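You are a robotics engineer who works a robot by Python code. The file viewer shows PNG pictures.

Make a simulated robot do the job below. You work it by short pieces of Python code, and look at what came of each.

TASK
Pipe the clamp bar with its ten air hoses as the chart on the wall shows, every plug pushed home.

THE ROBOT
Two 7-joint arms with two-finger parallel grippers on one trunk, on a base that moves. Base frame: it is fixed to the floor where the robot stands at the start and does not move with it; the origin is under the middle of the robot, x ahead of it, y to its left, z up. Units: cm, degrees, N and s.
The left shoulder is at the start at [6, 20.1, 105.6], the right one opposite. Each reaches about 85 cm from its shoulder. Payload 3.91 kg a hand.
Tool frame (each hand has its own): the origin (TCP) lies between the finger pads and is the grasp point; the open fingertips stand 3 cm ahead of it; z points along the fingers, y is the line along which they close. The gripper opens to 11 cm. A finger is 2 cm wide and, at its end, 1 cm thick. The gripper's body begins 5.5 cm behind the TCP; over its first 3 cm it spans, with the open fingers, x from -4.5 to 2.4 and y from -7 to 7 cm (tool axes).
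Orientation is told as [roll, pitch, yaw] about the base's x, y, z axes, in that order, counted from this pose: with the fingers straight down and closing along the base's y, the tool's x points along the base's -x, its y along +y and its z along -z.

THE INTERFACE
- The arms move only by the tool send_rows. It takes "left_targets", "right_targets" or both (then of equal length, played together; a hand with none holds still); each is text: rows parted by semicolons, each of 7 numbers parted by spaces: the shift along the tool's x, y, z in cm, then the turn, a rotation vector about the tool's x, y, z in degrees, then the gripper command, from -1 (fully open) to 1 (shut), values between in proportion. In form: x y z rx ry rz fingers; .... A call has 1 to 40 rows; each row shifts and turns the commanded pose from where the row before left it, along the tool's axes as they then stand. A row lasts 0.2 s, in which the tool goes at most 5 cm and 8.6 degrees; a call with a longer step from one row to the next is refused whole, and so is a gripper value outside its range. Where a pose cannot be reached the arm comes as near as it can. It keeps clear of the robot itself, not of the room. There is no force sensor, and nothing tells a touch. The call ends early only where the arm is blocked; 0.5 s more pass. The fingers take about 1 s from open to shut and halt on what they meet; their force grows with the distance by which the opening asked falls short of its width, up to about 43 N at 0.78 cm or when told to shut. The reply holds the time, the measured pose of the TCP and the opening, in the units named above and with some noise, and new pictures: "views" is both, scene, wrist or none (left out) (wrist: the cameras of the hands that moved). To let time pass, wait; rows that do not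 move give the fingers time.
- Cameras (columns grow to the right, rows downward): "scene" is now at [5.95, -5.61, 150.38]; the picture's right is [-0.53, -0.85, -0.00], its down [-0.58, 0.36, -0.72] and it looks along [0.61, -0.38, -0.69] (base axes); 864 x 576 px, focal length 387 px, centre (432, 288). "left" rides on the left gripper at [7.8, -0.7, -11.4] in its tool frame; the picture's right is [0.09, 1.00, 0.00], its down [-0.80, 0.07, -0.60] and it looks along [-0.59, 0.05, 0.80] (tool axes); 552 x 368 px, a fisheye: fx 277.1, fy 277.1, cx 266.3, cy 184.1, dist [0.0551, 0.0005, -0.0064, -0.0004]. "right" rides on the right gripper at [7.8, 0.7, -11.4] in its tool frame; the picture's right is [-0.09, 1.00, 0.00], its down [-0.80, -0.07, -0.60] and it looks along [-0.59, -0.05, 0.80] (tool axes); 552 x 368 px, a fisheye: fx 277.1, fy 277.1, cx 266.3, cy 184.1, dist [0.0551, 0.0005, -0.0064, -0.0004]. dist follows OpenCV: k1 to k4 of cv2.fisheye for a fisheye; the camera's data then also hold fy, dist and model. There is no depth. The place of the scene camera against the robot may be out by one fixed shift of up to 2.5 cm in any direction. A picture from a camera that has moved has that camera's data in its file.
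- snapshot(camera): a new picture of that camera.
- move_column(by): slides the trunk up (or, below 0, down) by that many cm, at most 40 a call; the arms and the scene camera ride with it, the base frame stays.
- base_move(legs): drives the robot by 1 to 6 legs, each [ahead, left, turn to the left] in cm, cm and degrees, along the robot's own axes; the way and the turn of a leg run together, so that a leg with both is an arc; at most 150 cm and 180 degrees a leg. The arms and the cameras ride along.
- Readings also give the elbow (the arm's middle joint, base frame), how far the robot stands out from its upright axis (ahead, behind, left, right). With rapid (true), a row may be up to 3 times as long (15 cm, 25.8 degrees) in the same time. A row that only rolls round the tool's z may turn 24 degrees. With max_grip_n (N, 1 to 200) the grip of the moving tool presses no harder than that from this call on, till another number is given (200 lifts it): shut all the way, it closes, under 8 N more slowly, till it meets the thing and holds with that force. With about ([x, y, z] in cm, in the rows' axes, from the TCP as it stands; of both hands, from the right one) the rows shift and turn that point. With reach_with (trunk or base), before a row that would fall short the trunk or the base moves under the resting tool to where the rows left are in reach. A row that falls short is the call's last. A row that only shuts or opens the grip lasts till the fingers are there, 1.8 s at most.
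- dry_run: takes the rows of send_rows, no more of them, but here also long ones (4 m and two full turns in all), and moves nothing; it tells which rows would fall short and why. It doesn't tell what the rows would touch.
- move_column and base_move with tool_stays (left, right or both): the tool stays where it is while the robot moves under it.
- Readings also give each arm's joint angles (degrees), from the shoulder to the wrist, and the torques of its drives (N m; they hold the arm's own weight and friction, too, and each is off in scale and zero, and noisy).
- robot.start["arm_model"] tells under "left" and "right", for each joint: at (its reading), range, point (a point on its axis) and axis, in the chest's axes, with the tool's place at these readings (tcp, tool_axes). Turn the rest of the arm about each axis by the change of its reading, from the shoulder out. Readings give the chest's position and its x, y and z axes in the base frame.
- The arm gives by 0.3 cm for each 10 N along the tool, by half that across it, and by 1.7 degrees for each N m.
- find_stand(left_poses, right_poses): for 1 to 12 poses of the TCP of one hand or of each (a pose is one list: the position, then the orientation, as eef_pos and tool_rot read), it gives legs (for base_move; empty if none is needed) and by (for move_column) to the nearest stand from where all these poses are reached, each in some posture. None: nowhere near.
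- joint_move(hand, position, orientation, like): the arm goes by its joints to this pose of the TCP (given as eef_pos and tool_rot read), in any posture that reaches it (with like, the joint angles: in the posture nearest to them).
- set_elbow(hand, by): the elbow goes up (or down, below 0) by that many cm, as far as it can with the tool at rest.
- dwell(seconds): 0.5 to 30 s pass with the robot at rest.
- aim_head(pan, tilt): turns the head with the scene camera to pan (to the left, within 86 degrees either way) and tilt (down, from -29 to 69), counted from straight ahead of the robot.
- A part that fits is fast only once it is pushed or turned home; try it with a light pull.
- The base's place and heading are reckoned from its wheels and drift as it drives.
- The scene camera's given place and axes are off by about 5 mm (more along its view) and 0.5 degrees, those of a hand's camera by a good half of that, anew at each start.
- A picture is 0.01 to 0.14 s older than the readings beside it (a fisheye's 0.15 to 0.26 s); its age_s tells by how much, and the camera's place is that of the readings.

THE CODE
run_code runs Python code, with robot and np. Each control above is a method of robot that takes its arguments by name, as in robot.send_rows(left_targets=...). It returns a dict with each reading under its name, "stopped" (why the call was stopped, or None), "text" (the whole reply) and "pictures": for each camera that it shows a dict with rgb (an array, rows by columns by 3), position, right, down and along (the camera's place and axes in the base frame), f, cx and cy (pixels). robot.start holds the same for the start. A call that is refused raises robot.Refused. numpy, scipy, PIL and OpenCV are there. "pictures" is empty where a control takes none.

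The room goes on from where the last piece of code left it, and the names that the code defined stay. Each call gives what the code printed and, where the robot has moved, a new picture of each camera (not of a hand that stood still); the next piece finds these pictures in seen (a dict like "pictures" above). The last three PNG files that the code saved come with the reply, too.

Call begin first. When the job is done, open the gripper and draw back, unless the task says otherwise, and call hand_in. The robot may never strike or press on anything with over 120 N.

Request:
begin()

```text
The code runs in /workdir/runs/start0.
clock: 0.0
left_eef_pos: [44.17, -4.79, 111.55]
left_tool_rot: [0.1, 0.0, 0.1]
left_opening: 11.01
left_joint angles: [-43.3, 37.7, -5.0, 71.8, -12.5, 83.6, 41.8]
left_joint torques: [-4.48, -11.67, 1.56, -6.5, 0.06, 0.06, -0.05]
left_elbow: [21.14, 16.35, 135.38]
right_eef_pos: [31.25, -39.54, 118.35]
right_tool_rot: [0.1, 0.0, 0.0]
right_opening: 11.03
right_joint angles: [22.0, -8.4, 5.9, 89.9, -18.4, 92.5, -17.9]
right_joint torques: [-1.48, -5.97, 2.02, -5.82, -0.06, 0.06, -0.05]
right_elbow: [1.71, -29.96, 137.72]
trunk travel left (down, up): [-50.0, 9.0]
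robot x, y, heading: [0.61, -0.06, -0.0]
stands out: [49.6, 28.7, 29.8, 46.6]
chest position: [0.27, -0.19, 105.61]
chest axes: [[1.0, 0.0, -0.0013], [0.0, 1.0, 0.001], [0.0013, -0.001, 1.0]]
head pan, tilt: [-31.9, 43.5]
at 0 s; pictures: scene, right, left
```

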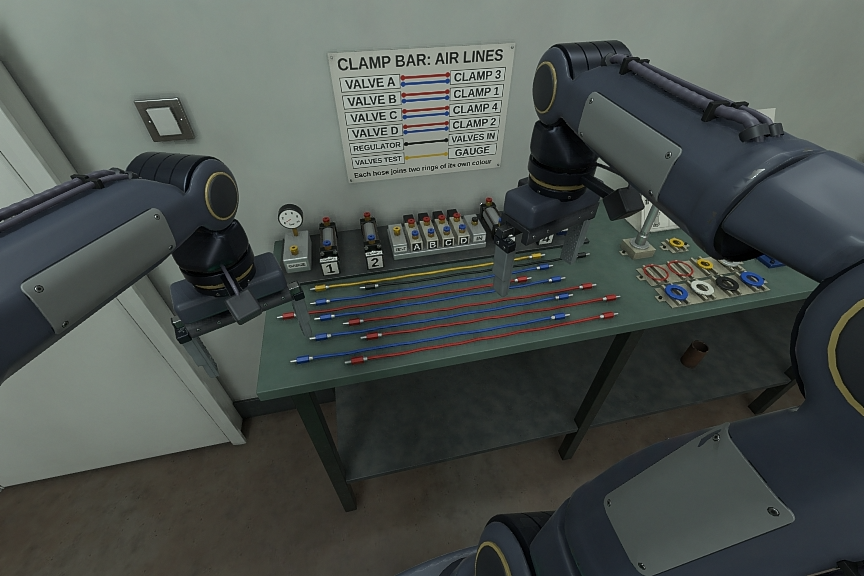

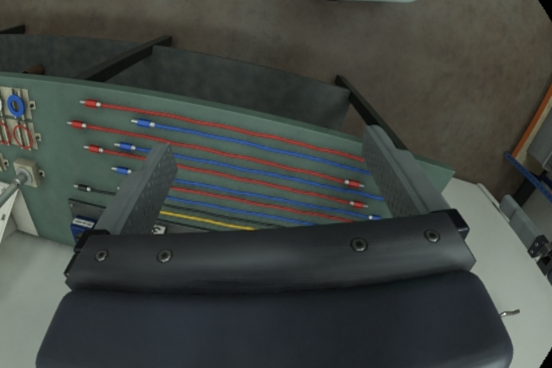

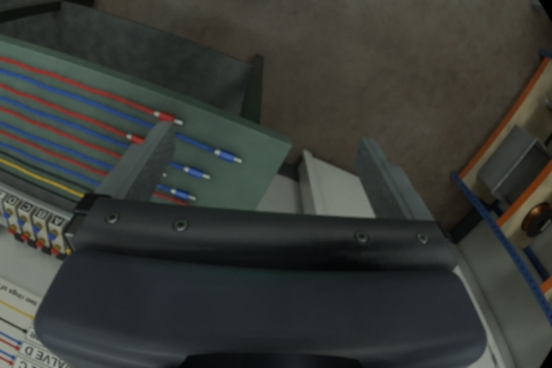

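```python
import json, cv2
from PIL import Image
s=robot.start
print(s.keys())
for k,v in s.items():
    if k not in('pictures','text'): print(k, v)
for c,p in s['pictures'].items():
    print(c,{k:v for k,v in p.items() if k!='rgb'})
def save(rgb,name,box=None,sc=1):
    im=Image.fromarray(np.asarray(rgb).astype(np.uint8))
    if box: im=im.crop(box)
    if sc!=1: im=im.resize((int(im.width*sc),int(im.height*sc)),Image.LANCZOS)
    im.save(name)
save(s['pictures']['scene']['rgb'],'a.png',(260,180,640,400),4)
save(s['pictures']['scene']['rgb'],'b.png',(320,30,540,190),4)
```

```text
dict_keys(['stopped', 'text', 'clock', 'left_eef_pos', 'left_tool_rot', 'left_opening', 'left_joint angles', 'left_joint torques', 'left_elbow', 'right_eef_pos', 'right_tool_rot', 'right_opening', 'right_joint angles', 'right_joint torques', 'right_elbow', 'trunk travel left (down, up)', 'robot x, y, heading', 'stands out', 'chest position', 'chest axes', 'head pan, tilt', 'pictures', 'arm_model'])
stopped None
clock 0.0
left_eef_pos [44.17, -4.79, 111.55]
left_tool_rot [0.1, 0.0, 0.1]
left_opening 11.01
left_joint angles [-43.3, 37.7, -5.0, 71.8, -12.5, 83.6, 41.8]
left_joint torques [-4.48, -11.67, 1.56, -6.5, 0.06, 0.06, -0.05]
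left_elbow [21.14, 16.35, 135.38]
right_eef_pos [31.25, -39.54, 118.35]
right_tool_rot [0.1, 0.0, 0.0]
right_opening 11.03
right_joint angles [22.0, -8.4, 5.9, 89.9, -18.4, 92.5, -17.9]
right_joint torques [-1.48, -5.97, 2.02, -5.82, -0.06, 0.06, -0.05]
right_elbow [1.71, -29.96, 137.72]
trunk travel left (down, up) [-50.0, 9.0]
robot x, y, heading [0.61, -0.06, -0.0]
stands out [49.6, 28.7, 29.8, 46.6]
chest position [0.27, -0.19, 105.61]
chest axes [[1.0, 0.0, -0.0013], [0.0, 1.0, 0.001], [0.0013, -0.001, 1.0]]
head pan, tilt [-31.9, 43.5]
arm_model {'left': {'at': [-43.3, 37.72, -5.03, 71.76, -12.48, 83.61, 41.79], 'range': [[-129.0, 129.0], [-84.0, 118.0], [-147.0, 147.0], [2.0, 152.0], [-164.0, 164.0], [-115.0, 115.0], [-172.0, 172.0]], 'point': [[5.88, 14.71, -15.1], [5.86, 20.24, 0.01], [10.37, 19.01, 9.01], [20.87, 16.12, 30.01], [28.27, 9.51, 28.92], [44.0, -4.55, 26.6], [44.01, -4.55, 19.6]], 'axis': [[-0.0012, 0.3438, 0.939], [0.6862, 0.6834, -0.2493], [-0.4441, 0.1221, -0.8876], [0.633, 0.7439, -0.2144], [-0.7412, 0.6623, 0.1094], [0.6663, 0.7457, 0.0004], [-0.0017, 0.001, 1.0]], 'slides': [False, False, False, False, False, False, False], 'tcp': [44.03, -4.56, 6.1], 'tool_axes': [[-1.0, -0.0001, -0.0017], [-0.0001, 1.0, -0.001], [0.0017, -0.001, -1.0]]}, 'right': {'at': [21.97, -8.41, 5.89, 89.94, -18.38, 92.52, -17.86], 'range': [[-129.0, 129.0], [-84.0, 118.0], [-147.0, 147.0], [2.0, 152.0], [-164.0, 164.0], [-115.0, 115.0], [-172.0, 172.0]], 'point': [[5.88, -14.53, -15.07], [5.86, -20.04, 0.05], [4.47, -22.95, 9.66], [1.23, -29.73, 32.1], [10.73, -32.79, 32.55], [30.9, -39.3, 33.52], [30.91, -39.3, 26.52]], 'axis': [[0.0012, 0.342, -0.9397], [0.3736, 0.8715, 0.3176], [-0.1369, -0.2869, 0.9481], [0.2775, 0.9077, 0.3147], [0.9508, -0.3065, 0.0458], [0.3068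, 0.9518, -0.0002], [0.0016, -0.0008, -1.0]], 'slides': [False, False, False, False, False, False, False], 'tcp': [30.93, -39.31, 13.02], 'tool_axes': [[-1.0, 0.0002, -0.0016], [0.0002, 1.0, -0.0008], [0.0016, -0.0008, -1.0]]}}
scene {'position': array([  5.95,  -5.61, 150.38]), 'right': array([-5.289e-01, -8.487e-01, -1.000e-04]), 'down': array([-0.5849,  0.3646, -0.7245]), 'along': array([ 0.615 , -0.3831, -0.6893]), 'f': 386.9, 'cx': 432.0, 'cy': 288.0, 'age_s': 0.038}
right {'position': array([ 23.53, -38.89, 129.87]), 'right': array([ 8.790e-02,  9.961e-01, -2.000e-04]), 'down': array([ 0.802 , -0.0707,  0.5932]), 'along': array([ 0.5909, -0.0523, -0.8051]), 'f': 277.1, 'cx': 266.3, 'cy': 184.1, 'fy': 277.1, 'dist': array([ 0.0551,  0.0005, -0.0064, -0.0004]), 'model': 'fisheye', 'age_s': 0.214}
left {'position': array([ 36.5 ,  -5.56, 122.87]), 'right': array([-0.0896,  0.996 ,  0.0022]), 'down': array([0.8009, 0.0707, 0.5945]), 'along': array([ 0.5919,  0.055 , -0.8041]), 'f': 277.1, 'cx': 266.3, 'cy': 184.1, 'fy': 277.1, 'dist': array([ 0.0551,  0.0005, -0.0064, -0.0004]), 'model': 'fisheye', 'age_s': 0.209}
at 0 s; pictures: a.png, b.png
```

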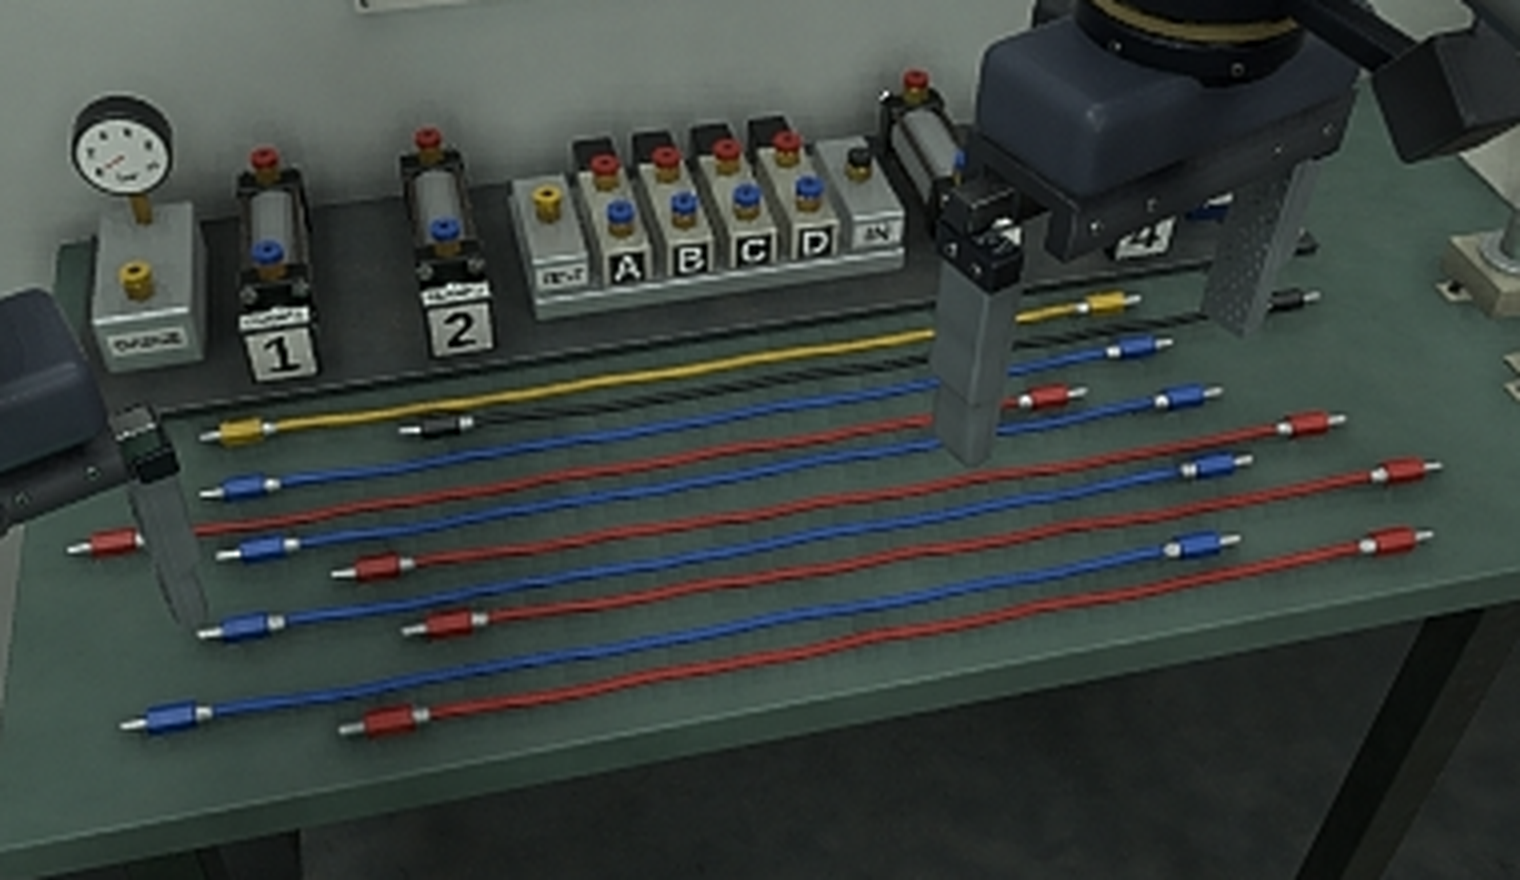

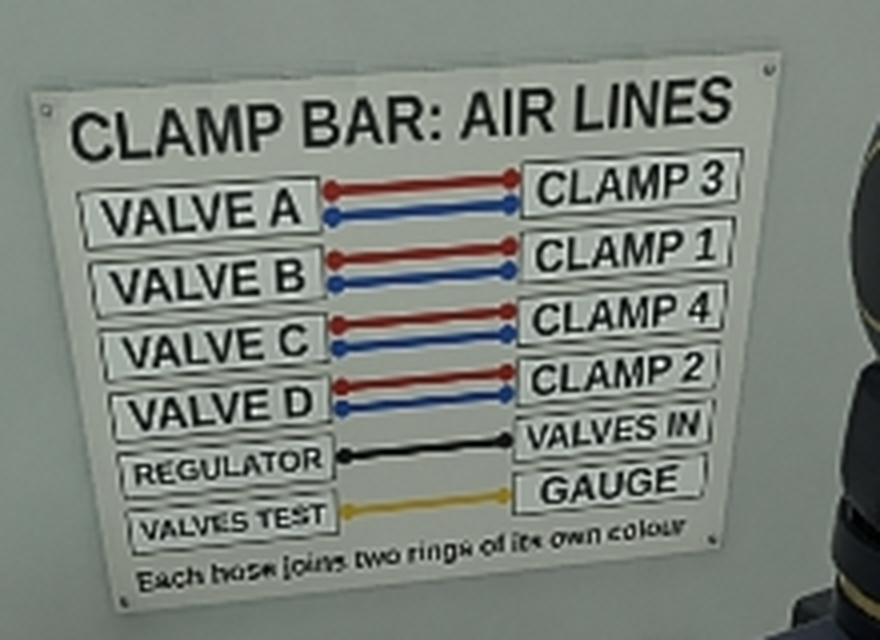

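```python
lib = r'''
import numpy as np, cv2, time, pickle
from PIL import Image, ImageDraw
from scipy.spatial.transform import Rotation as Rot
R0=np.diag([-1.,1.,-1.])
def rpy2R(rpy): return Rot.from_euler('xyz',rpy,degrees=True).as_matrix()@R0
def R2rpy(R): return Rot.from_matrix(R@R0).as_euler('xyz',degrees=True)
def unit(v):
    v=np.asarray(v,float); return v/np.linalg.norm(v)
def camR(p):
    M=np.array([p['right'],p['down'],p['along']],float).T
    u,s,vt=np.linalg.svd(M); return u@vt
def ray_cam(p,uv):
    uv=np.asarray(uv,float)
    x=(uv[...,0]-p['cx'])/p['f']; y=(uv[...,1]-p['cy'])/p.get('fy',p['f'])
    if p.get('model')=='fisheye':
        k=p['dist']; td=np.sqrt(x*x+y*y)+1e-12; t=td.copy()
        for i in range(10):
            t2=t*t
            f=t*(1+k[0]*t2+k[1]*t2**2+k[2]*t2**3+k[3]*t2**4)-td
            df=1+3*k[0]*t2+5*k[1]*t2**2+7*k[2]*t2**3+9*k[3]*t2**4
            t=t-f/df
        d=np.stack([x/td*np.sin(t),y/td*np.sin(t),np.cos(t)],-1)
    else:
        d=np.stack([x,y,np.ones_like(x)],-1); d=d/np.linalg.norm(d,axis=-1,keepdims=True)
    return d
def ray(p,uv): return ray_cam(p,uv)@camR(p).T
def proj_cam(p,c):
    c=np.asarray(c,float)
    if p.get('model')=='fisheye':
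        k=p['dist']; r=np.sqrt(c[...,0]**2+c[...,1]**2)+1e-12; t=np.arctan2(r,c[...,2]); t2=t*t
        td=t*(1+k[0]*t2+k[1]*t2**2+k[2]*t2**3+k[3]*t2**4)
        x=c[...,0]/r*td; y=c[...,1]/r*td
    else:
        x=c[...,0]/c[...,2]; y=c[...,1]/c[...,2]
    return np.stack([p['cx']+p['f']*x,p['cy']+p.get('fy',p['f'])*y],-1)
def proj(p,P): return proj_cam(p,(np.asarray(P,float)-p['position'])@camR(p))
def onz(p,uv,z):
    d=ray(p,uv); t=(z-p['position'][2])/d[...,2]; return p['position']+d*np.asarray(t)[...,None]
def tri(obs):
    A=np.zeros((3,3)); b=np.zeros(3)
    for p,uv in obs:
        d=ray(p,uv); M=np.eye(3)-np.outer(d,d); A+=M; b+=M@p['position']
    P=np.linalg.solve(A,b)
    return P,[np.round(proj(p,P)-np.array(uv),1) for p,uv in obs]
def save(rgb,name,box=None,sc=1,grid=0,marks=None,gain=1):
    if isinstance(rgb,dict): rgb=rgb['rgb']
    a=np.clip(np.asarray(rgb).astype(float)*gain,0,255).astype(np.uint8)
    im=Image.fromarray(a)
    if box is None: box=(0,0,im.width,im.height)
    box=tuple(int(b) for b in box)
    im=im.crop(box)
    if sc!=1: im=im.resize((int(im.width*sc),int(im.height*sc)),Image.BICUBIC)
    d=ImageDraw.Draw(im)
    if grid:
        for u in range((box[0]//grid+1)*grid,box[2],grid):
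            x=(u-box[0]+.5)*sc; d.line([(x,0),(x,8)],fill=(255,255,0)); d.text((x+2,8),str(u),fill=(255,255,0))
        for v in range((box[1]//grid+1)*grid,box[3],grid):
            y=(v-box[1]+.5)*sc; d.line([(0,y),(8,y)],fill=(255,255,0)); d.text((10,y-5),str(v),fill=(255,255,0))
    if marks is not None:
        for m in marks:
            x=(m[0]-box[0]+.5)*sc; y=(m[1]-box[1]+.5)*sc
            d.line([(x-5,y),(x+5,y)],fill=(0,255,0)); d.line([(x,y-5),(x,y+5)],fill=(0,255,0))
    if name: im.save(name)
    return im
np.set_printoptions(precision=2,suppress=True,linewidth=160)
'''
open('lib1.py','w').write(lib); exec(lib)
P=s['pictures']
# front red hose right end, front blue right end, left ends
print(tri([(P['scene'],(608.5,315.3)),(P['right'],(92,103.5))]))
print(tri([(P['scene'],(560.5,316.3)),(P['right'],(144,123.5))]))
print(tri([(P['scene'],(357.5,360.3)),(P['left'],(166,117.5))]))
print(tri([(P['scene'],(302.5,359.3)),(P['left'],(227,156.5))]))
print(tri([(P['scene'],(257,397)),(P['left'],(292,143))]))
```

```text
(array([ 35.79, -73.54,  83.22]), [array([2.2, 0.2]), array([2. , 1.3])])
(array([ 42.13, -64.47,  82.06]), [array([1.3, 0.7]), array([1. , 1.4])])
(array([ 50.85, -17.06,  89.86]), [array([ 0.9, -1.9]), array([ 2.5, -1.7])])
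(array([55.37, -8.45, 91.32]), [array([ 2.4, -2.4]), array([ 4.3, -1.5])])
(array([56.9 ,  1.26, 84.01]), [array([ 4.7, -1. ]), array([4.9, 1.7])])
at 0 s; pictures: none, as the robot has not moved
```

```python
for n,uv in dict(cornerFL=(257,391),front2=(640,322),front3=(815,290),backL=(275,241),plateFL=(300,283),plateFR=(589,242),gaugebase=(298,272),
   redL=(357.5,360.3),redR=(608.5,315.3),blueL=(302.5,359.3),blueR=(560.5,316.3),yL=(320,287.5),yR=(536,255.5),valveFL=(395,260),valveFR=(486,247),lamp=(637,258)).items():
    print(n,onz(P['scene'],uv,82))
print(onz(P['left'],(166,117.5),82),onz(P['left'],(227,156.5),82),onz(P['left'],(292,143),82))
```

```text
cornerFL [60.09  1.97 82.  ]
front2 [ 31.31 -78.92  82.  ]
front3 [  14.67 -126.1    82.  ]
backL [108.39 -15.05  82.  ]
plateFL [ 86.71 -15.49  82.  ]
plateFR [ 59.22 -93.    82.  ]
gaugebase [ 91.24 -16.42  82.  ]
redL [ 56.32 -18.18  82.  ]
redR [ 36.65 -74.37  82.  ]
blueL [62.81 -8.26 82.  ]
blueR [ 42.48 -64.41  82.  ]
yL [ 82.33 -19.31  82.  ]
yR [ 62.74 -75.45  82.  ]
valveFL [ 81.96 -40.87  82.  ]
valveFR [ 73.28 -65.92  82.  ]
lamp [ 47.   -98.61  82.  ]
[ 54.58 -20.25  82.  ] [ 61.3  -10.03  82.  ] [57.73  0.74 82.  ]
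at 0 s; pictures: none, as the robot has not moved
```

```python
r=robot.aim_head(pan=-80,tilt=55); save(r['pictures']['scene'],'a.png')
r=robot.aim_head(pan=60,tilt=50); save(r['pictures']['scene'],'b.png')
r=robot.aim_head(pan=-20,tilt=69)
print(r['text'])
```

```text
clock: 6.1
left_eef_pos: [44.15, -4.8, 111.54]
left_tool_rot: [0.1, 0.0, 0.1]
left_opening: 11.01
left_joint angles: [-43.3, 37.8, -5.0, 71.7, -12.5, 83.7, 41.8]
left_joint torques: [-4.1, -11.81, 1.5, -6.57, 0.04, 0.01, -0.04]
left_elbow: [21.14, 16.35, 135.38]
right_eef_pos: [31.28, -39.54, 118.37]
right_tool_rot: [0.1, 0.0, 0.0]
right_opening: 11.03
right_joint angles: [22.0, -8.3, 5.9, 89.8, -18.4, 92.6, -17.8]
right_joint torques: [-1.45, -5.96, 1.93, -5.56, -0.03, 0.05, -0.06]
right_elbow: [1.2, -29.93, 137.66]
trunk travel left (down, up): [-50.0, 9.0]
robot x, y, heading: [0.61, -0.06, -0.0]
stands out: [49.6, 28.7, 29.8, 46.6]
chest position: [0.27, -0.19, 105.61]
chest axes: [[1.0, 0.0, -0.0013], [0.0, 1.0, 0.001], [0.0013, -0.001, 1.0]]
head pan, tilt: [-20.0, 68.7]
at 6 s; pictures: scene, a.png, b.png
```

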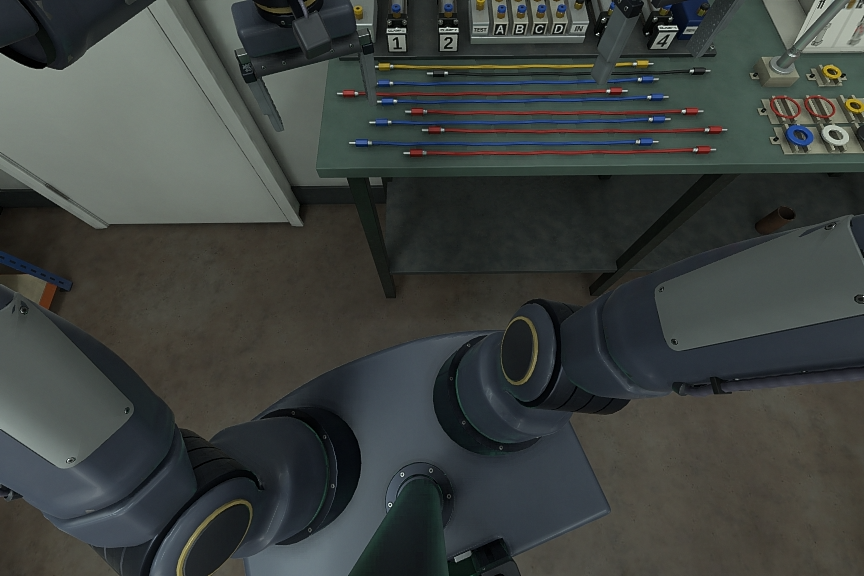

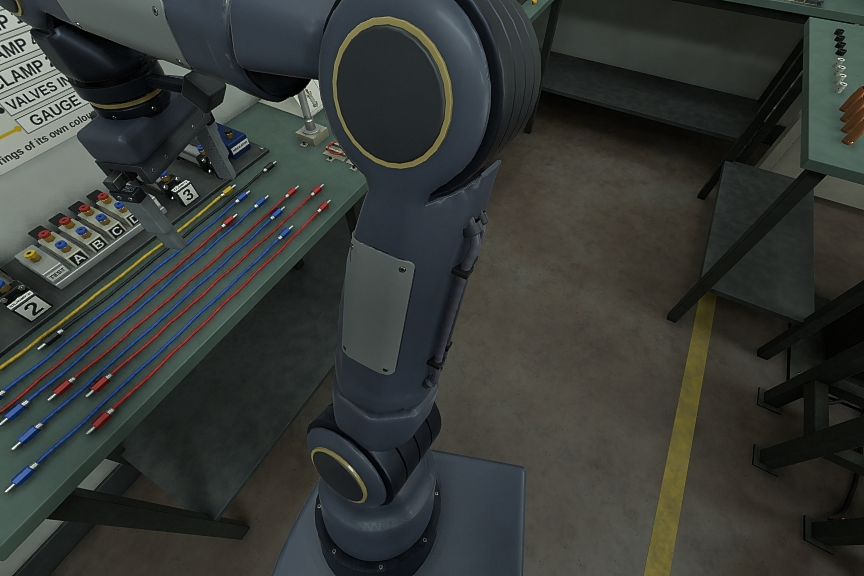

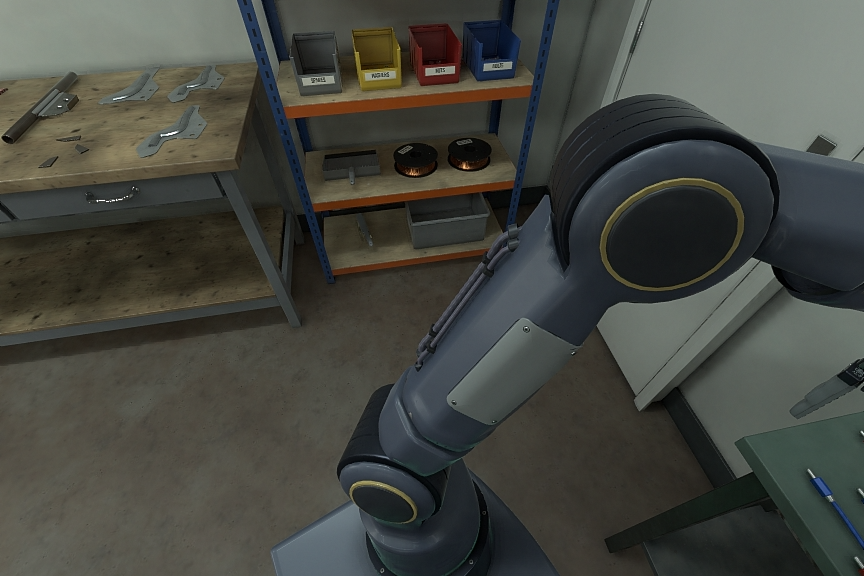

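```python
r=robot.base_move(legs=[[0,0,-19.6],[18,-25,0]])
r=robot.aim_head(pan=0,tilt=42)
print(r['text'])
```

```text
clock: 10.9
left_eef_pos: [48.41, -49.45, 111.54]
left_tool_rot: [0.1, 0.1, -19.8]
left_opening: 11.01
left_joint angles: [-43.3, 37.8, -5.0, 71.7, -12.5, 83.7, 41.8]
left_joint torques: [-4.09, -11.71, 1.66, -6.67, 0.02, 0.06, -0.02]
left_elbow: [33.47, -21.85, 135.44]
right_eef_pos: [24.21, -77.73, 118.39]
right_tool_rot: [0.2, 0.1, -20.0]
right_opening: 11.03
right_joint angles: [22.0, -8.3, 5.9, 89.8, -18.4, 92.6, -17.8]
right_joint torques: [-1.55, -5.9, 2.04, -5.75, -0.03, 0.06, -0.1]
right_elbow: [-0.54, -58.25, 137.64]
trunk travel left (down, up): [-50.0, 9.0]
robot x, y, heading: [8.32, -30.2, -20.1]
stands out: [49.6, 28.7, 29.8, 46.6]
chest position: [8.51, -30.17, 105.62]
chest axes: [[0.9401, -0.3409, -0.0013], [0.3409, 0.9401, 0.001], [0.0009, -0.0014, 1.0]]
head pan, tilt: [-0.1, 42.1]
at 11 s; pictures: scene, right, left
```

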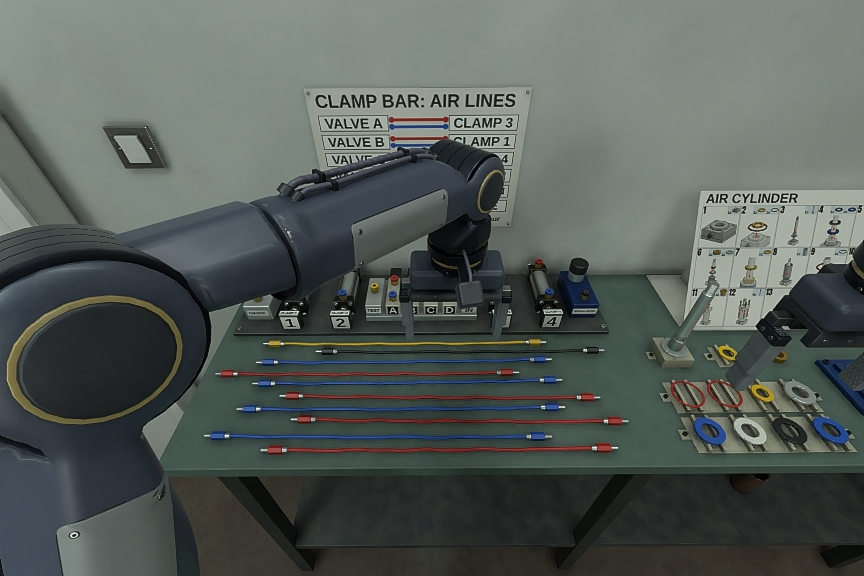

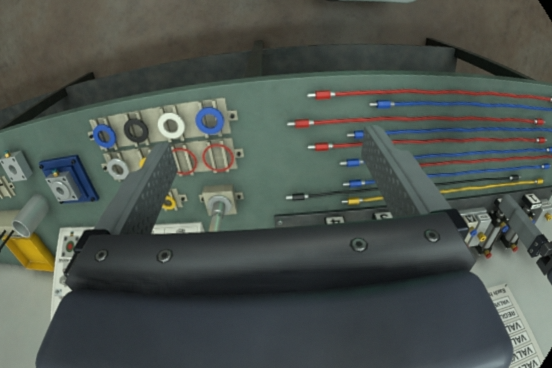

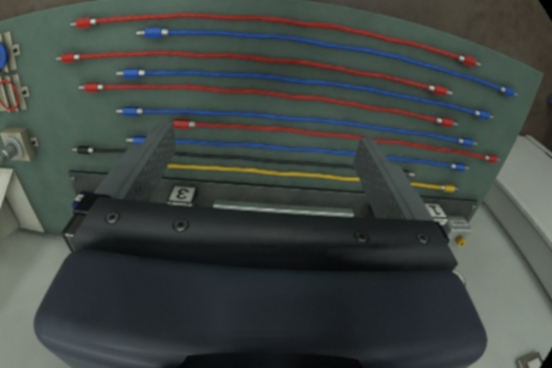

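```python
lib2 = r'''
HEAD=-20.0
RW=Rot.from_euler('z',HEAD,degrees=True).as_matrix()   # W axes in base frame
OW=np.array([8.32,-30.2,0.])
def b2w(P): return (np.asarray(P,float)-OW)@RW
def w2b(P): return np.asarray(P,float)@RW.T+OW
ST={}
GR=globals().get('GR',{'left':-1.0,'right':-1.0})
CMD=globals().get('CMD',{})
def upd(r):
    ST.update({k:v for k,v in r.items() if k!='pictures'}); return r
def pose(h,r=None):
    r=r or ST
    return b2w(r[h+'_eef_pos']), RW.T@rpy2R(r[h+'_tool_rot'])
def wpic(p):
    q=dict(p); q['position']=b2w(p['position'])
    for k in('right','down','along'): q[k]=np.asarray(p[k])@RW
    return q
def snap(c):
    r=upd(robot.snapshot(camera=c)); q=wpic(r['pictures'][c]); q['cam']=c
    if c!='scene': q['tcp'],q['R']=pose(c)
    return q
def gcmd(w): return float(np.clip(1-2*w/11.0,-1,1))
def mkrows(p0,Rr0,way,g,n=None,step=3.0,ang=6.0):
    rows=[]; p,R=np.array(p0,float),Rr0.copy()
    for i,(p1,R1) in enumerate(way):
        p1=np.asarray(p1,float)
        rv=Rot.from_matrix(R.T@R1).as_rotvec()
        k=n[i] if n is not None else max(1,int(np.ceil(max(np.linalg.norm(p1-p)/step,np.degrees(np.linalg.norm(rv))/ang))))
        dp=(p1-p)/k; dR=Rot.from_rotvec(rv/k).as_matrix()
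        for j in range(k):
            rows.append(list(R.T@dp)+list(np.degrees(rv/k))+[g]); R=R@dR
        p=p1
    return rows
def nsteps(p0,Rr0,way,step,ang):
    out=[];p,R=np.array(p0,float),Rr0
    for p1,R1 in way:
        a=np.degrees(Rot.from_matrix(R.T@R1).magnitude())
        out.append(max(1,int(np.ceil(max(np.linalg.norm(np.asarray(p1)-p)/step,a/ang))))); p,R=np.asarray(p1,float),R1
    return out
def txt(rows): return '; '.join(' '.join('%.4f'%x for x in r) for r in rows)
def plan(ways,step,ang,start=None):
    st={h:(start[h] if start else pose(h)) for h in ways}
    ns=np.max([nsteps(*st[h],ways[h],step,ang) for h in ways],axis=0)
    return {h:mkrows(*st[h],ways[h],GR[h],n=ns) for h in ways}
def go(left=None,right=None,step=3.0,ang=6.0,start=None,quiet=False,**kw):
    ways={h:(w if isinstance(w,list) else [w]) for h,w in(('left',left),('right',right)) if w is not None}
    rows=plan(ways,step,ang,start)
    N=len(next(iter(rows.values())))
    for i in range(0,N,40):
        r=upd(robot.send_rows(**{h+'_targets':txt(rows[h][i:i+40]) for h in rows},**kw))
        if r['stopped']:
            print('STOPPED',r['stopped']); break
    ok=not r['stopped']
    for h in ways:
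        p,R=pose(h); p1,R1=ways[h][-1]; CMD[h]=(np.array(p1,float),R1)
        e=p-p1; ea=np.degrees(Rot.from_matrix(R@R1.T).as_rotvec())
        if not quiet or np.linalg.norm(e)>0.5: print(h,'at',p,'err',e,'rot err',ea,'open',ST[h+'_opening'])
    return ok
def dry(left=None,right=None):
    ways={h:(w if isinstance(w,list) else [w]) for h,w in(('left',left),('right',right)) if w is not None}
    rows=plan(ways,400,170)
    r=robot.dry_run(**{h+'_targets':txt(rows[h]) for h in rows}); return r['text']
def grip(left=None,right=None,**kw):
    a={}
    for h,w in(('left',left),('right',right)):
        if w is not None: GR[h]=gcmd(w); a[h+'_targets']=txt([[0]*6+[GR[h]]]*2)
    r=upd(robot.send_rows(**a,**kw)); return ST['left_opening'],ST['right_opening']
def Rax(ax,deg): return Rot.from_rotvec(np.radians(deg)*unit({'x':(1,0,0),'y':(0,1,0),'z':(0,0,1)}[ax] if isinstance(ax,str) else ax)).as_matrix()
def Rins(alpha=45,yaw=0): return Rax('z',yaw)@Rax('y',-alpha)@R0
def joints():
    for h in('left','right'): print(h,ST[h+'_joint angles'],'elbow',b2w(ST[h+'_elbow']))
'''
open('lib2.py','w').write(lib2); exec(lib2)
upd(r)
print(pose('left'),pose('right'))
print(Rins(45))
print(dry(left=([45,36,112],Rins(30)),right=([45,-36,114],Rins(30))))
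```

```text
(array([ 44.26,  -4.38, 111.54]), array([[-1., -0., -0.],
       [-0.,  1.,  0.],
       [ 0.,  0., -1.]])) (array([ 31.19, -39.23, 118.39]), array([[-1.,  0., -0.],
       [ 0.,  1.,  0.],
       [ 0.,  0., -1.]]))
[[-0.71  0.    0.71]
 [ 0.    1.    0.  ]
 [-0.71  0.   -0.71]]
every row is in reach
at 11 s; pictures: scene
```

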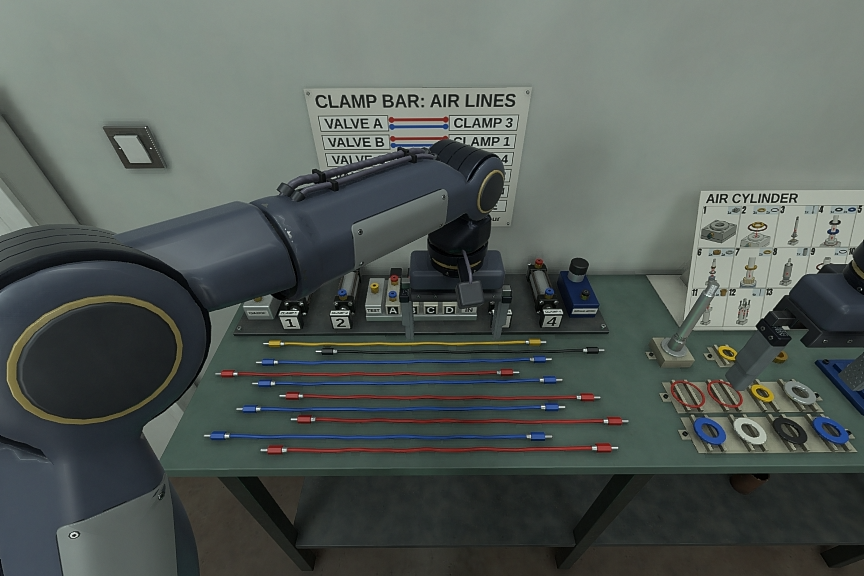

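```python
go(left=([45,36,112],Rins(30)),right=([45,-36,114],Rins(30)))
joints()
S0=snap('scene')
save(S0,'a.png',(220,240,640,470),3.6,grid=20)
```

```text
left at [ 44.84  35.91 111.85] err [-0.16 -0.09 -0.15] rot err [-0.17  0.2  -0.3 ] open 11.01
right at [ 44.91 -35.87 114.14] err [-0.09  0.13  0.14] rot err [0.17 0.2  0.2 ] open 11.03
left [-14.3, -2.4, -25.7, 102.7, -16.3, 46.8, -9.7] elbow [  4.52  32.32 137.32]
right [19.0, -3.0, 6.6, 99.4, -13.2, 50.4, -12.4] elbow [  4.22 -31.02 137.62]
at 15 s; pictures: scene, right, left, a.png
```

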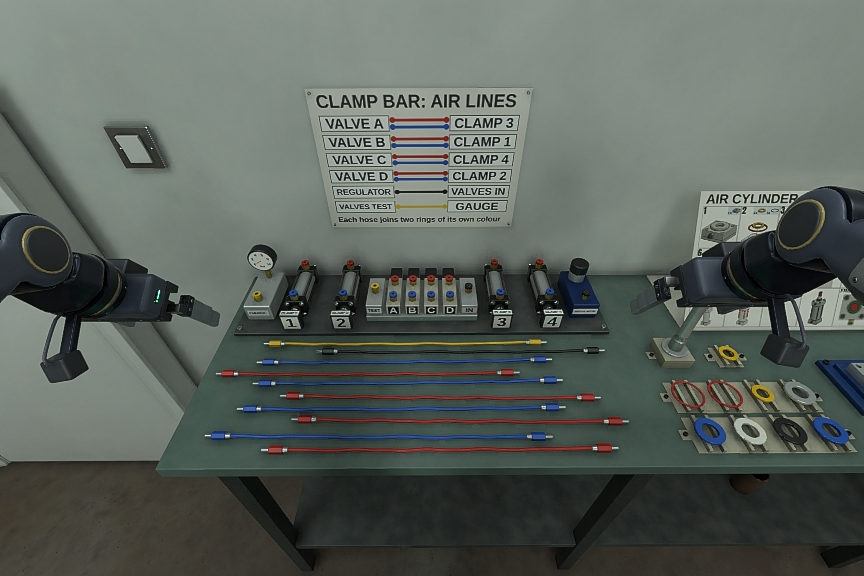

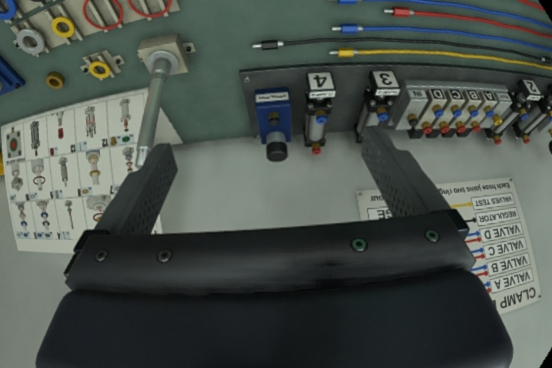

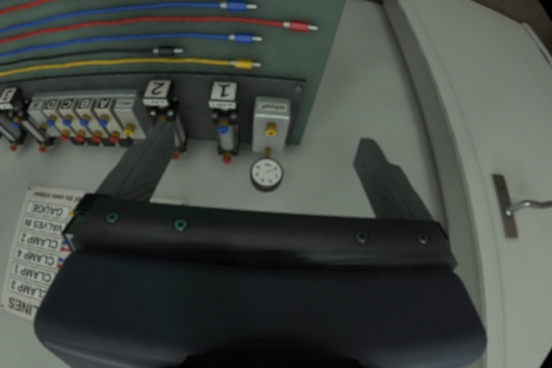

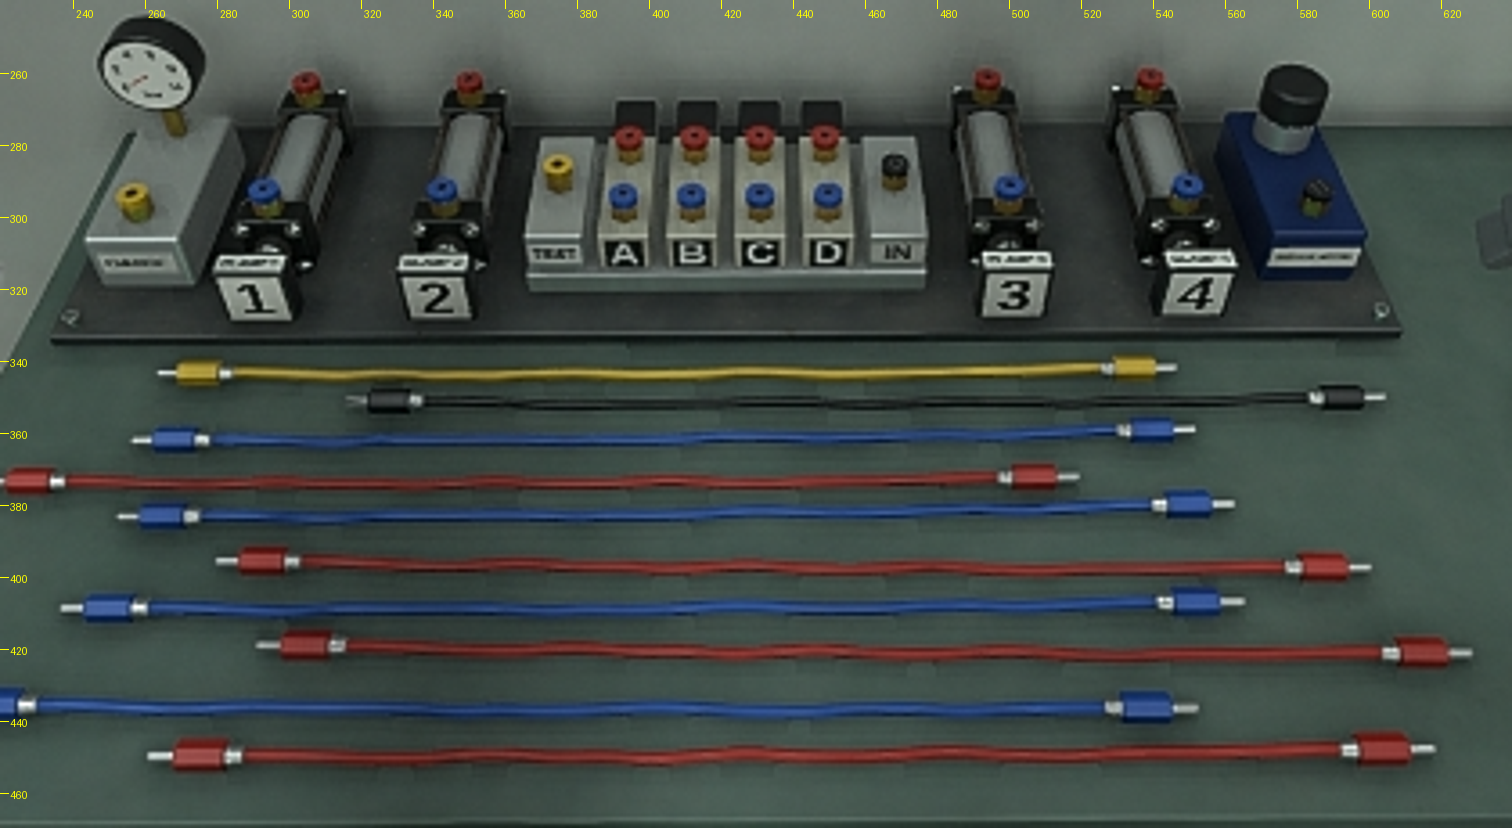

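```python
L0=snap('left'); Rr0=snap('right')
def sp(x,y): return (220+x/3.6-.5,240+y/3.6-.5)
SC={'G':sp(131,193),'1r':sp(306,80),'1b':sp(263,189),'2r':sp(469,79),'2b':sp(441,188),'T':sp(557,165),'Ar':sp(628,136),'Br':sp(693,136),'Cr':sp(759,135),'Dr':sp(824,135),
'Ab':sp(622,195),'Bb':sp(690,194),'Cb':sp(759,194),'Db':sp(827,194),'I':sp(894,164),'3r':sp(987,77),'3b':sp(1010,186),'4r':sp(1150,76),'4b':sp(1188,184),'R':sp(1318,190)}
print(tri([(S0,SC['G']),(L0,(271,132))]))
print(tri([(S0,SC['1r']),(L0,(227,161))]))
print(tri([(S0,SC['4r']),(Rr0,(316,152))]))
print(tri([(S0,SC['4b']),(Rr0,(321,120))]))
print(tri([(S0,SC['T']),(Rr0,(498,122)),(L0,(128,134))]))
print(tri([(S0,sp(198,373)),(L0,(243,65))]))
print(tri([(S0,sp(1134,367)),(Rr0,(346,53))]))
save(L0,'a.png',(0,0,330,200),4,grid=20)
save(Rr0,'b.png',(222,0,552,200),4,grid=20)
```

```text
(array([67.67, 37.63, 94.14]), [array([0.8, 2. ]), array([0.8, 2.8])])
(array([79.34, 30.24, 93.47]), [array([0.8, 1.7]), array([0.7, 2.2])])
(array([ 84.94, -26.92,  90.13]), [array([ 0.2, -0.6]), array([ 0.2, -0.7])])
(array([ 73.54, -26.98,  90.11]), [array([ 0. , -0.1]), array([ 0. , -0.2])])
(array([72.75, 12.55, 92.21]), [array([3.4, 0.6]), array([2. , 0.8]), array([ 2.6, -0. ])])
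(array([59.02, 32.71, 88.69]), [array([-0., -0.]), array([-0., -0.])])
(array([ 63.4 , -22.62,  83.88]), [array([0. , 0.4]), array([0. , 0.5])])
at 15 s; pictures: a.png, b.png
```

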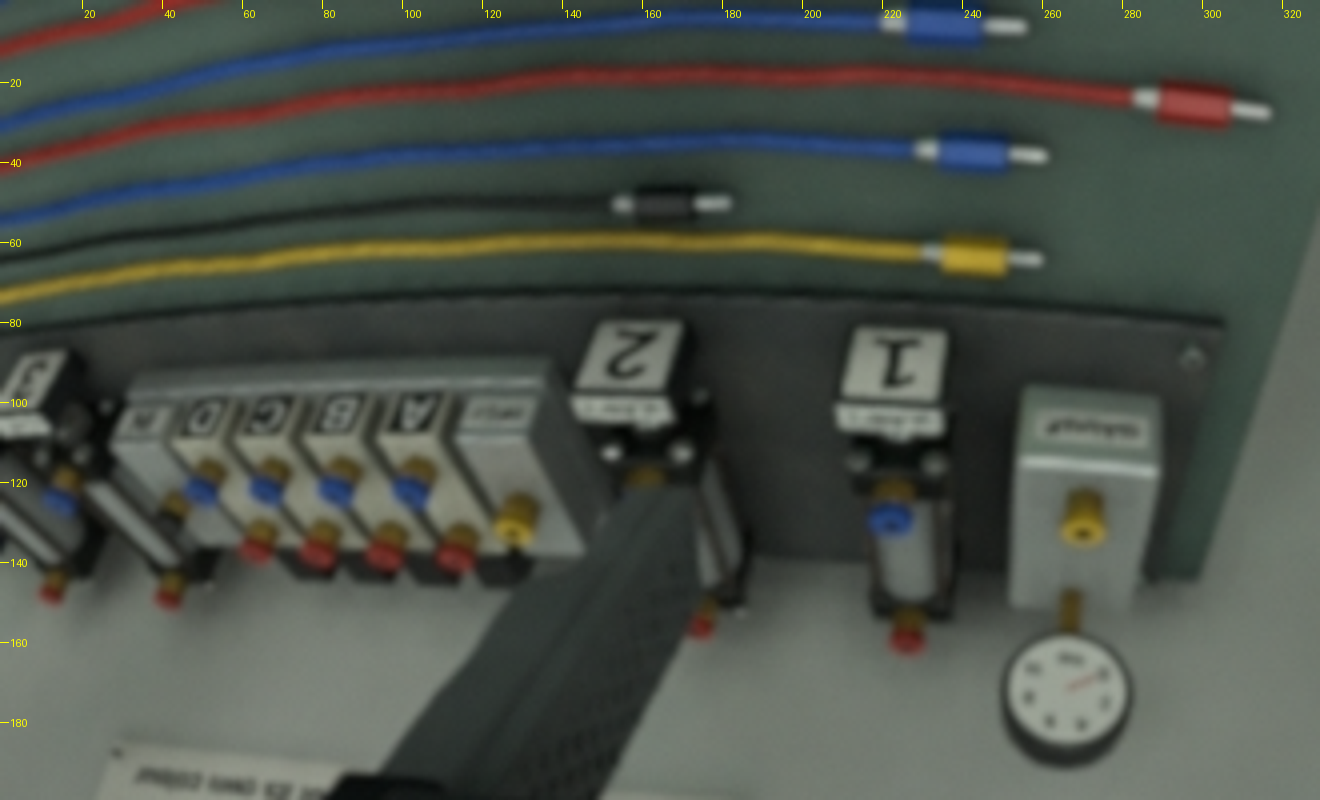

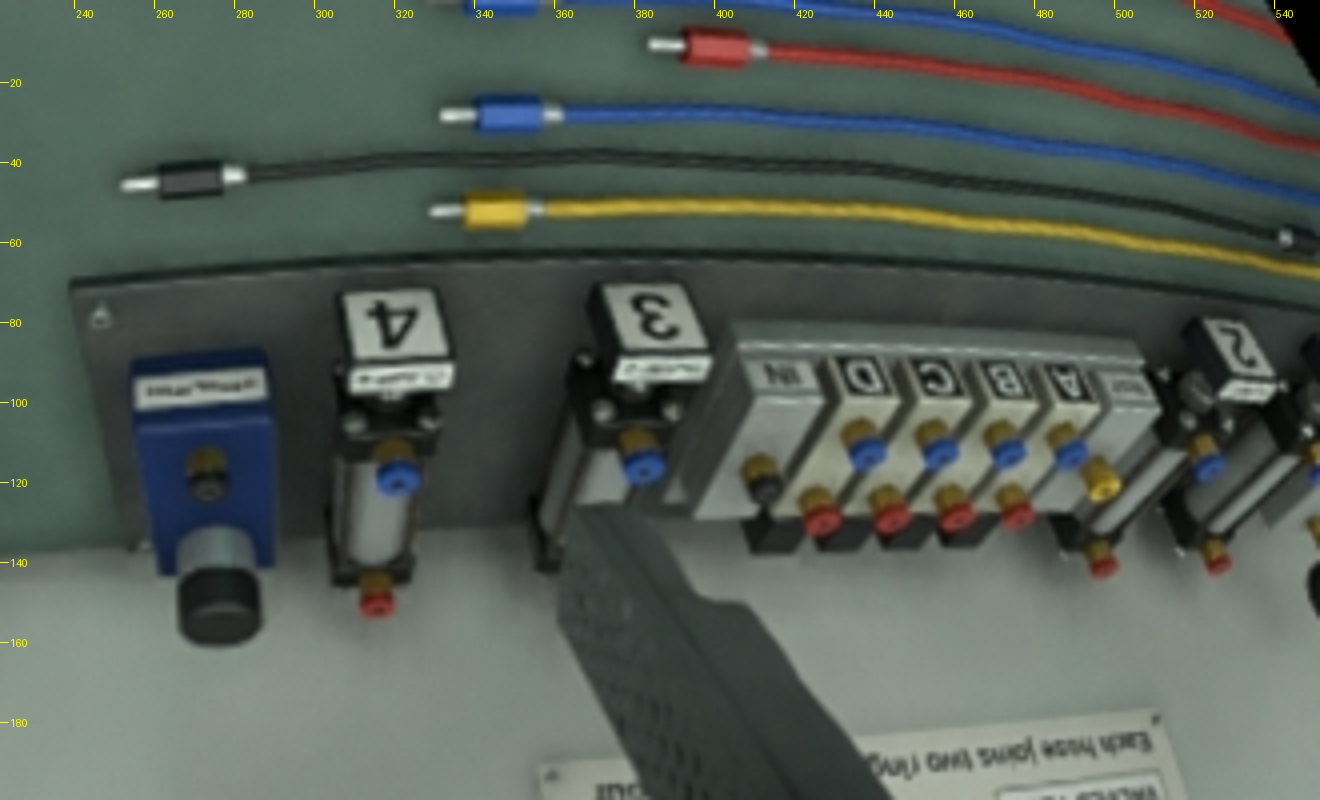

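```python
go(left=([34,33,114],Rins(-25)))
La=snap('left'); print(ST['stands out'])
go(left=([34,43,114],Rins(-25)))
Lb=snap('left')
save(La,'a.png',sc=2.5,grid=20,gain=1.6); save(Lb,'b.png',sc=2.5,grid=20,gain=1.6)
joints()
```

```text
left at [ 33.97  32.94 114.07] err [-0.03 -0.06  0.07] rot err [ 0.27 -0.5  -0.13] open 11.01
[48.0, 28.7, 39.7, 43.3]
left at [ 34.08  43.04 113.95] err [ 0.08  0.04 -0.05] rot err [-0.   0.3  0.4] open 11.01
left [-3.7, 14.1, -28.4, 77.0, -21.5, 105.9, -23.1] elbow [ 14.18  30.89 136.62]
right [19.0, -3.1, 6.6, 99.4, -13.2, 50.4, -12.4] elbow [  4.22 -31.02 137.62]
at 19 s; pictures: scene, left, a.png, b.png
```

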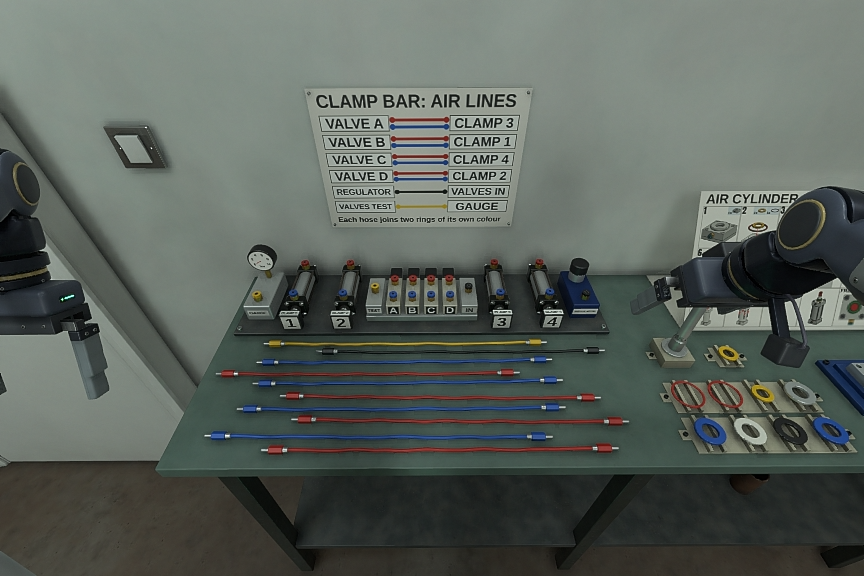

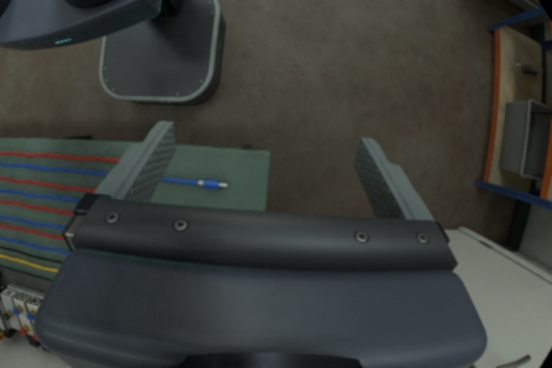

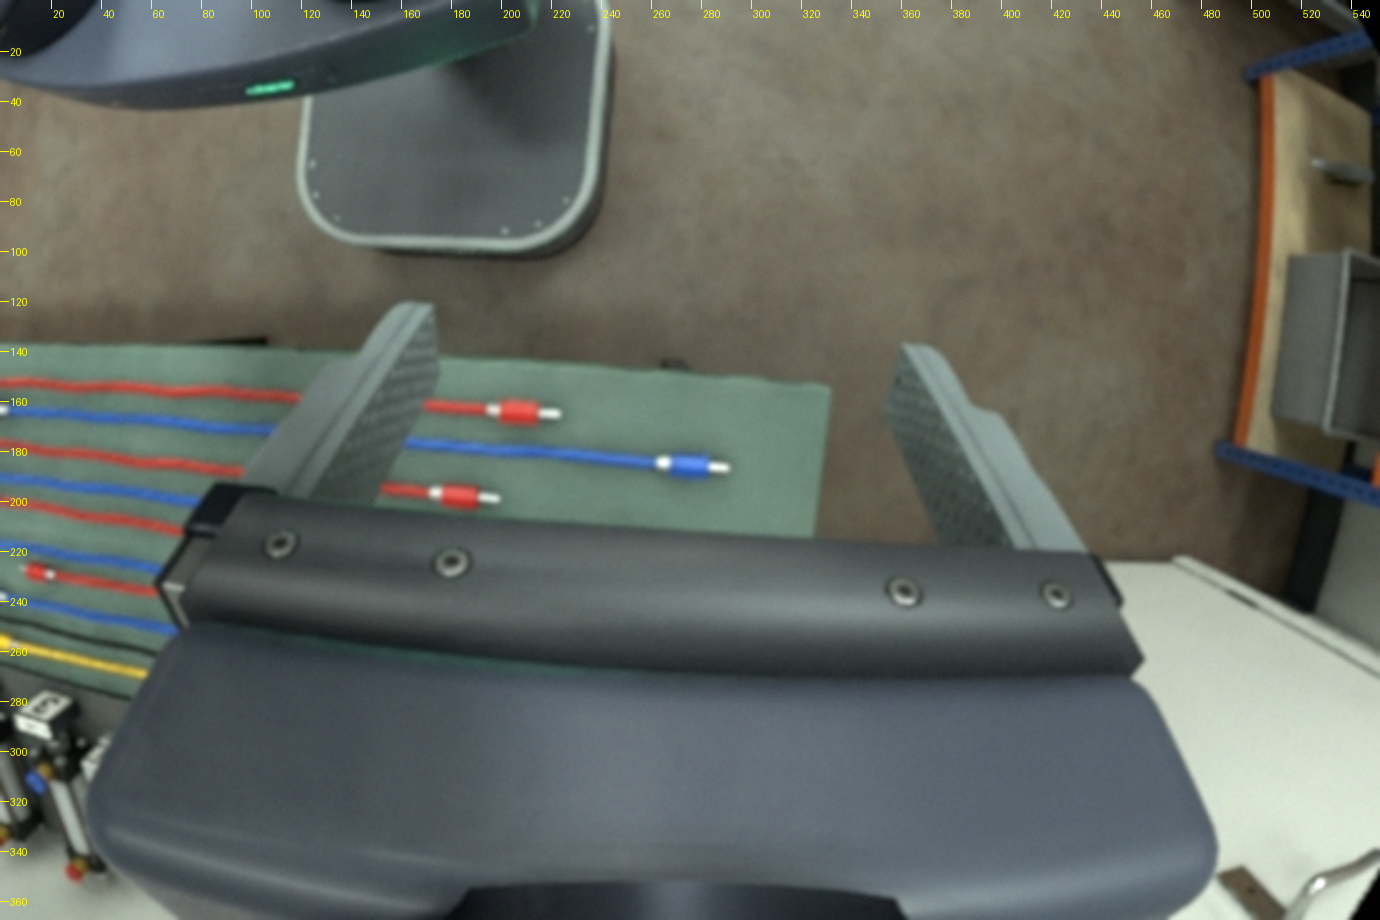

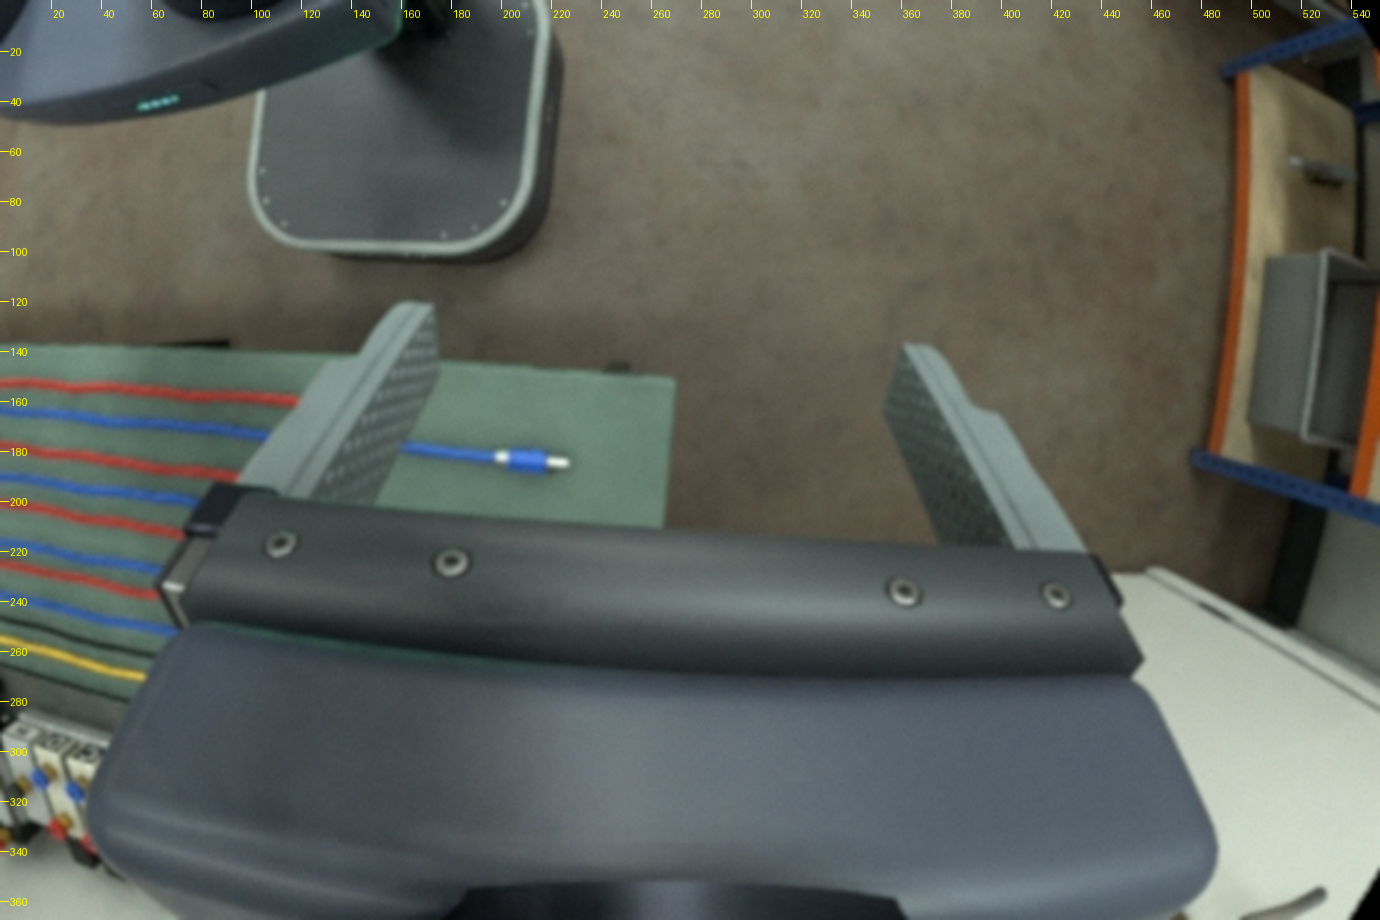

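```python
print('base screw',tri([(La,(201.5,92)),(Lb,(177,93.5))]))
print('table corner',tri([(La,(331.5,153.5)),(Lb,(269.5,150.5))]))
print('blue plug',tri([(La,(275,186)),(Lb,(210,184))]))
print('chest led',tri([(La,(107,34.5)),(Lb,(62.5,40.5))]))
for z in (0,15,25): print(onz(La,(185,101),z))
print(onz(La,(80,136),0),onz(La,(80,136),20), onz(La,(268,145),0))
```

```text
base screw (array([20.02, 10.81, 21.17]), [array([-0. ,  0.2]), array([ 0. , -0.2])])
table corner (array([34.99, 44.73, 84.05]), [array([ 0., -0.]), array([-0.,  0.])])
blue plug (array([40.73, 35.91, 85.53]), [array([-0. ,  0.3]), array([ 0. , -0.3])])
chest led (array([16.91,  5.41, 83.16]), [array([0. , 0.3]), array([-0. , -0.2])])
[22.07 -0.89  0.  ]
[23.21  2.99 15.  ]
[23.96  5.57 25.  ]
[ 40.14 -56.95   0.  ] [ 38.82 -42.99  20.  ] [39.88 38.79  0.  ]
at 19 s; pictures: none, as the robot has not moved
```

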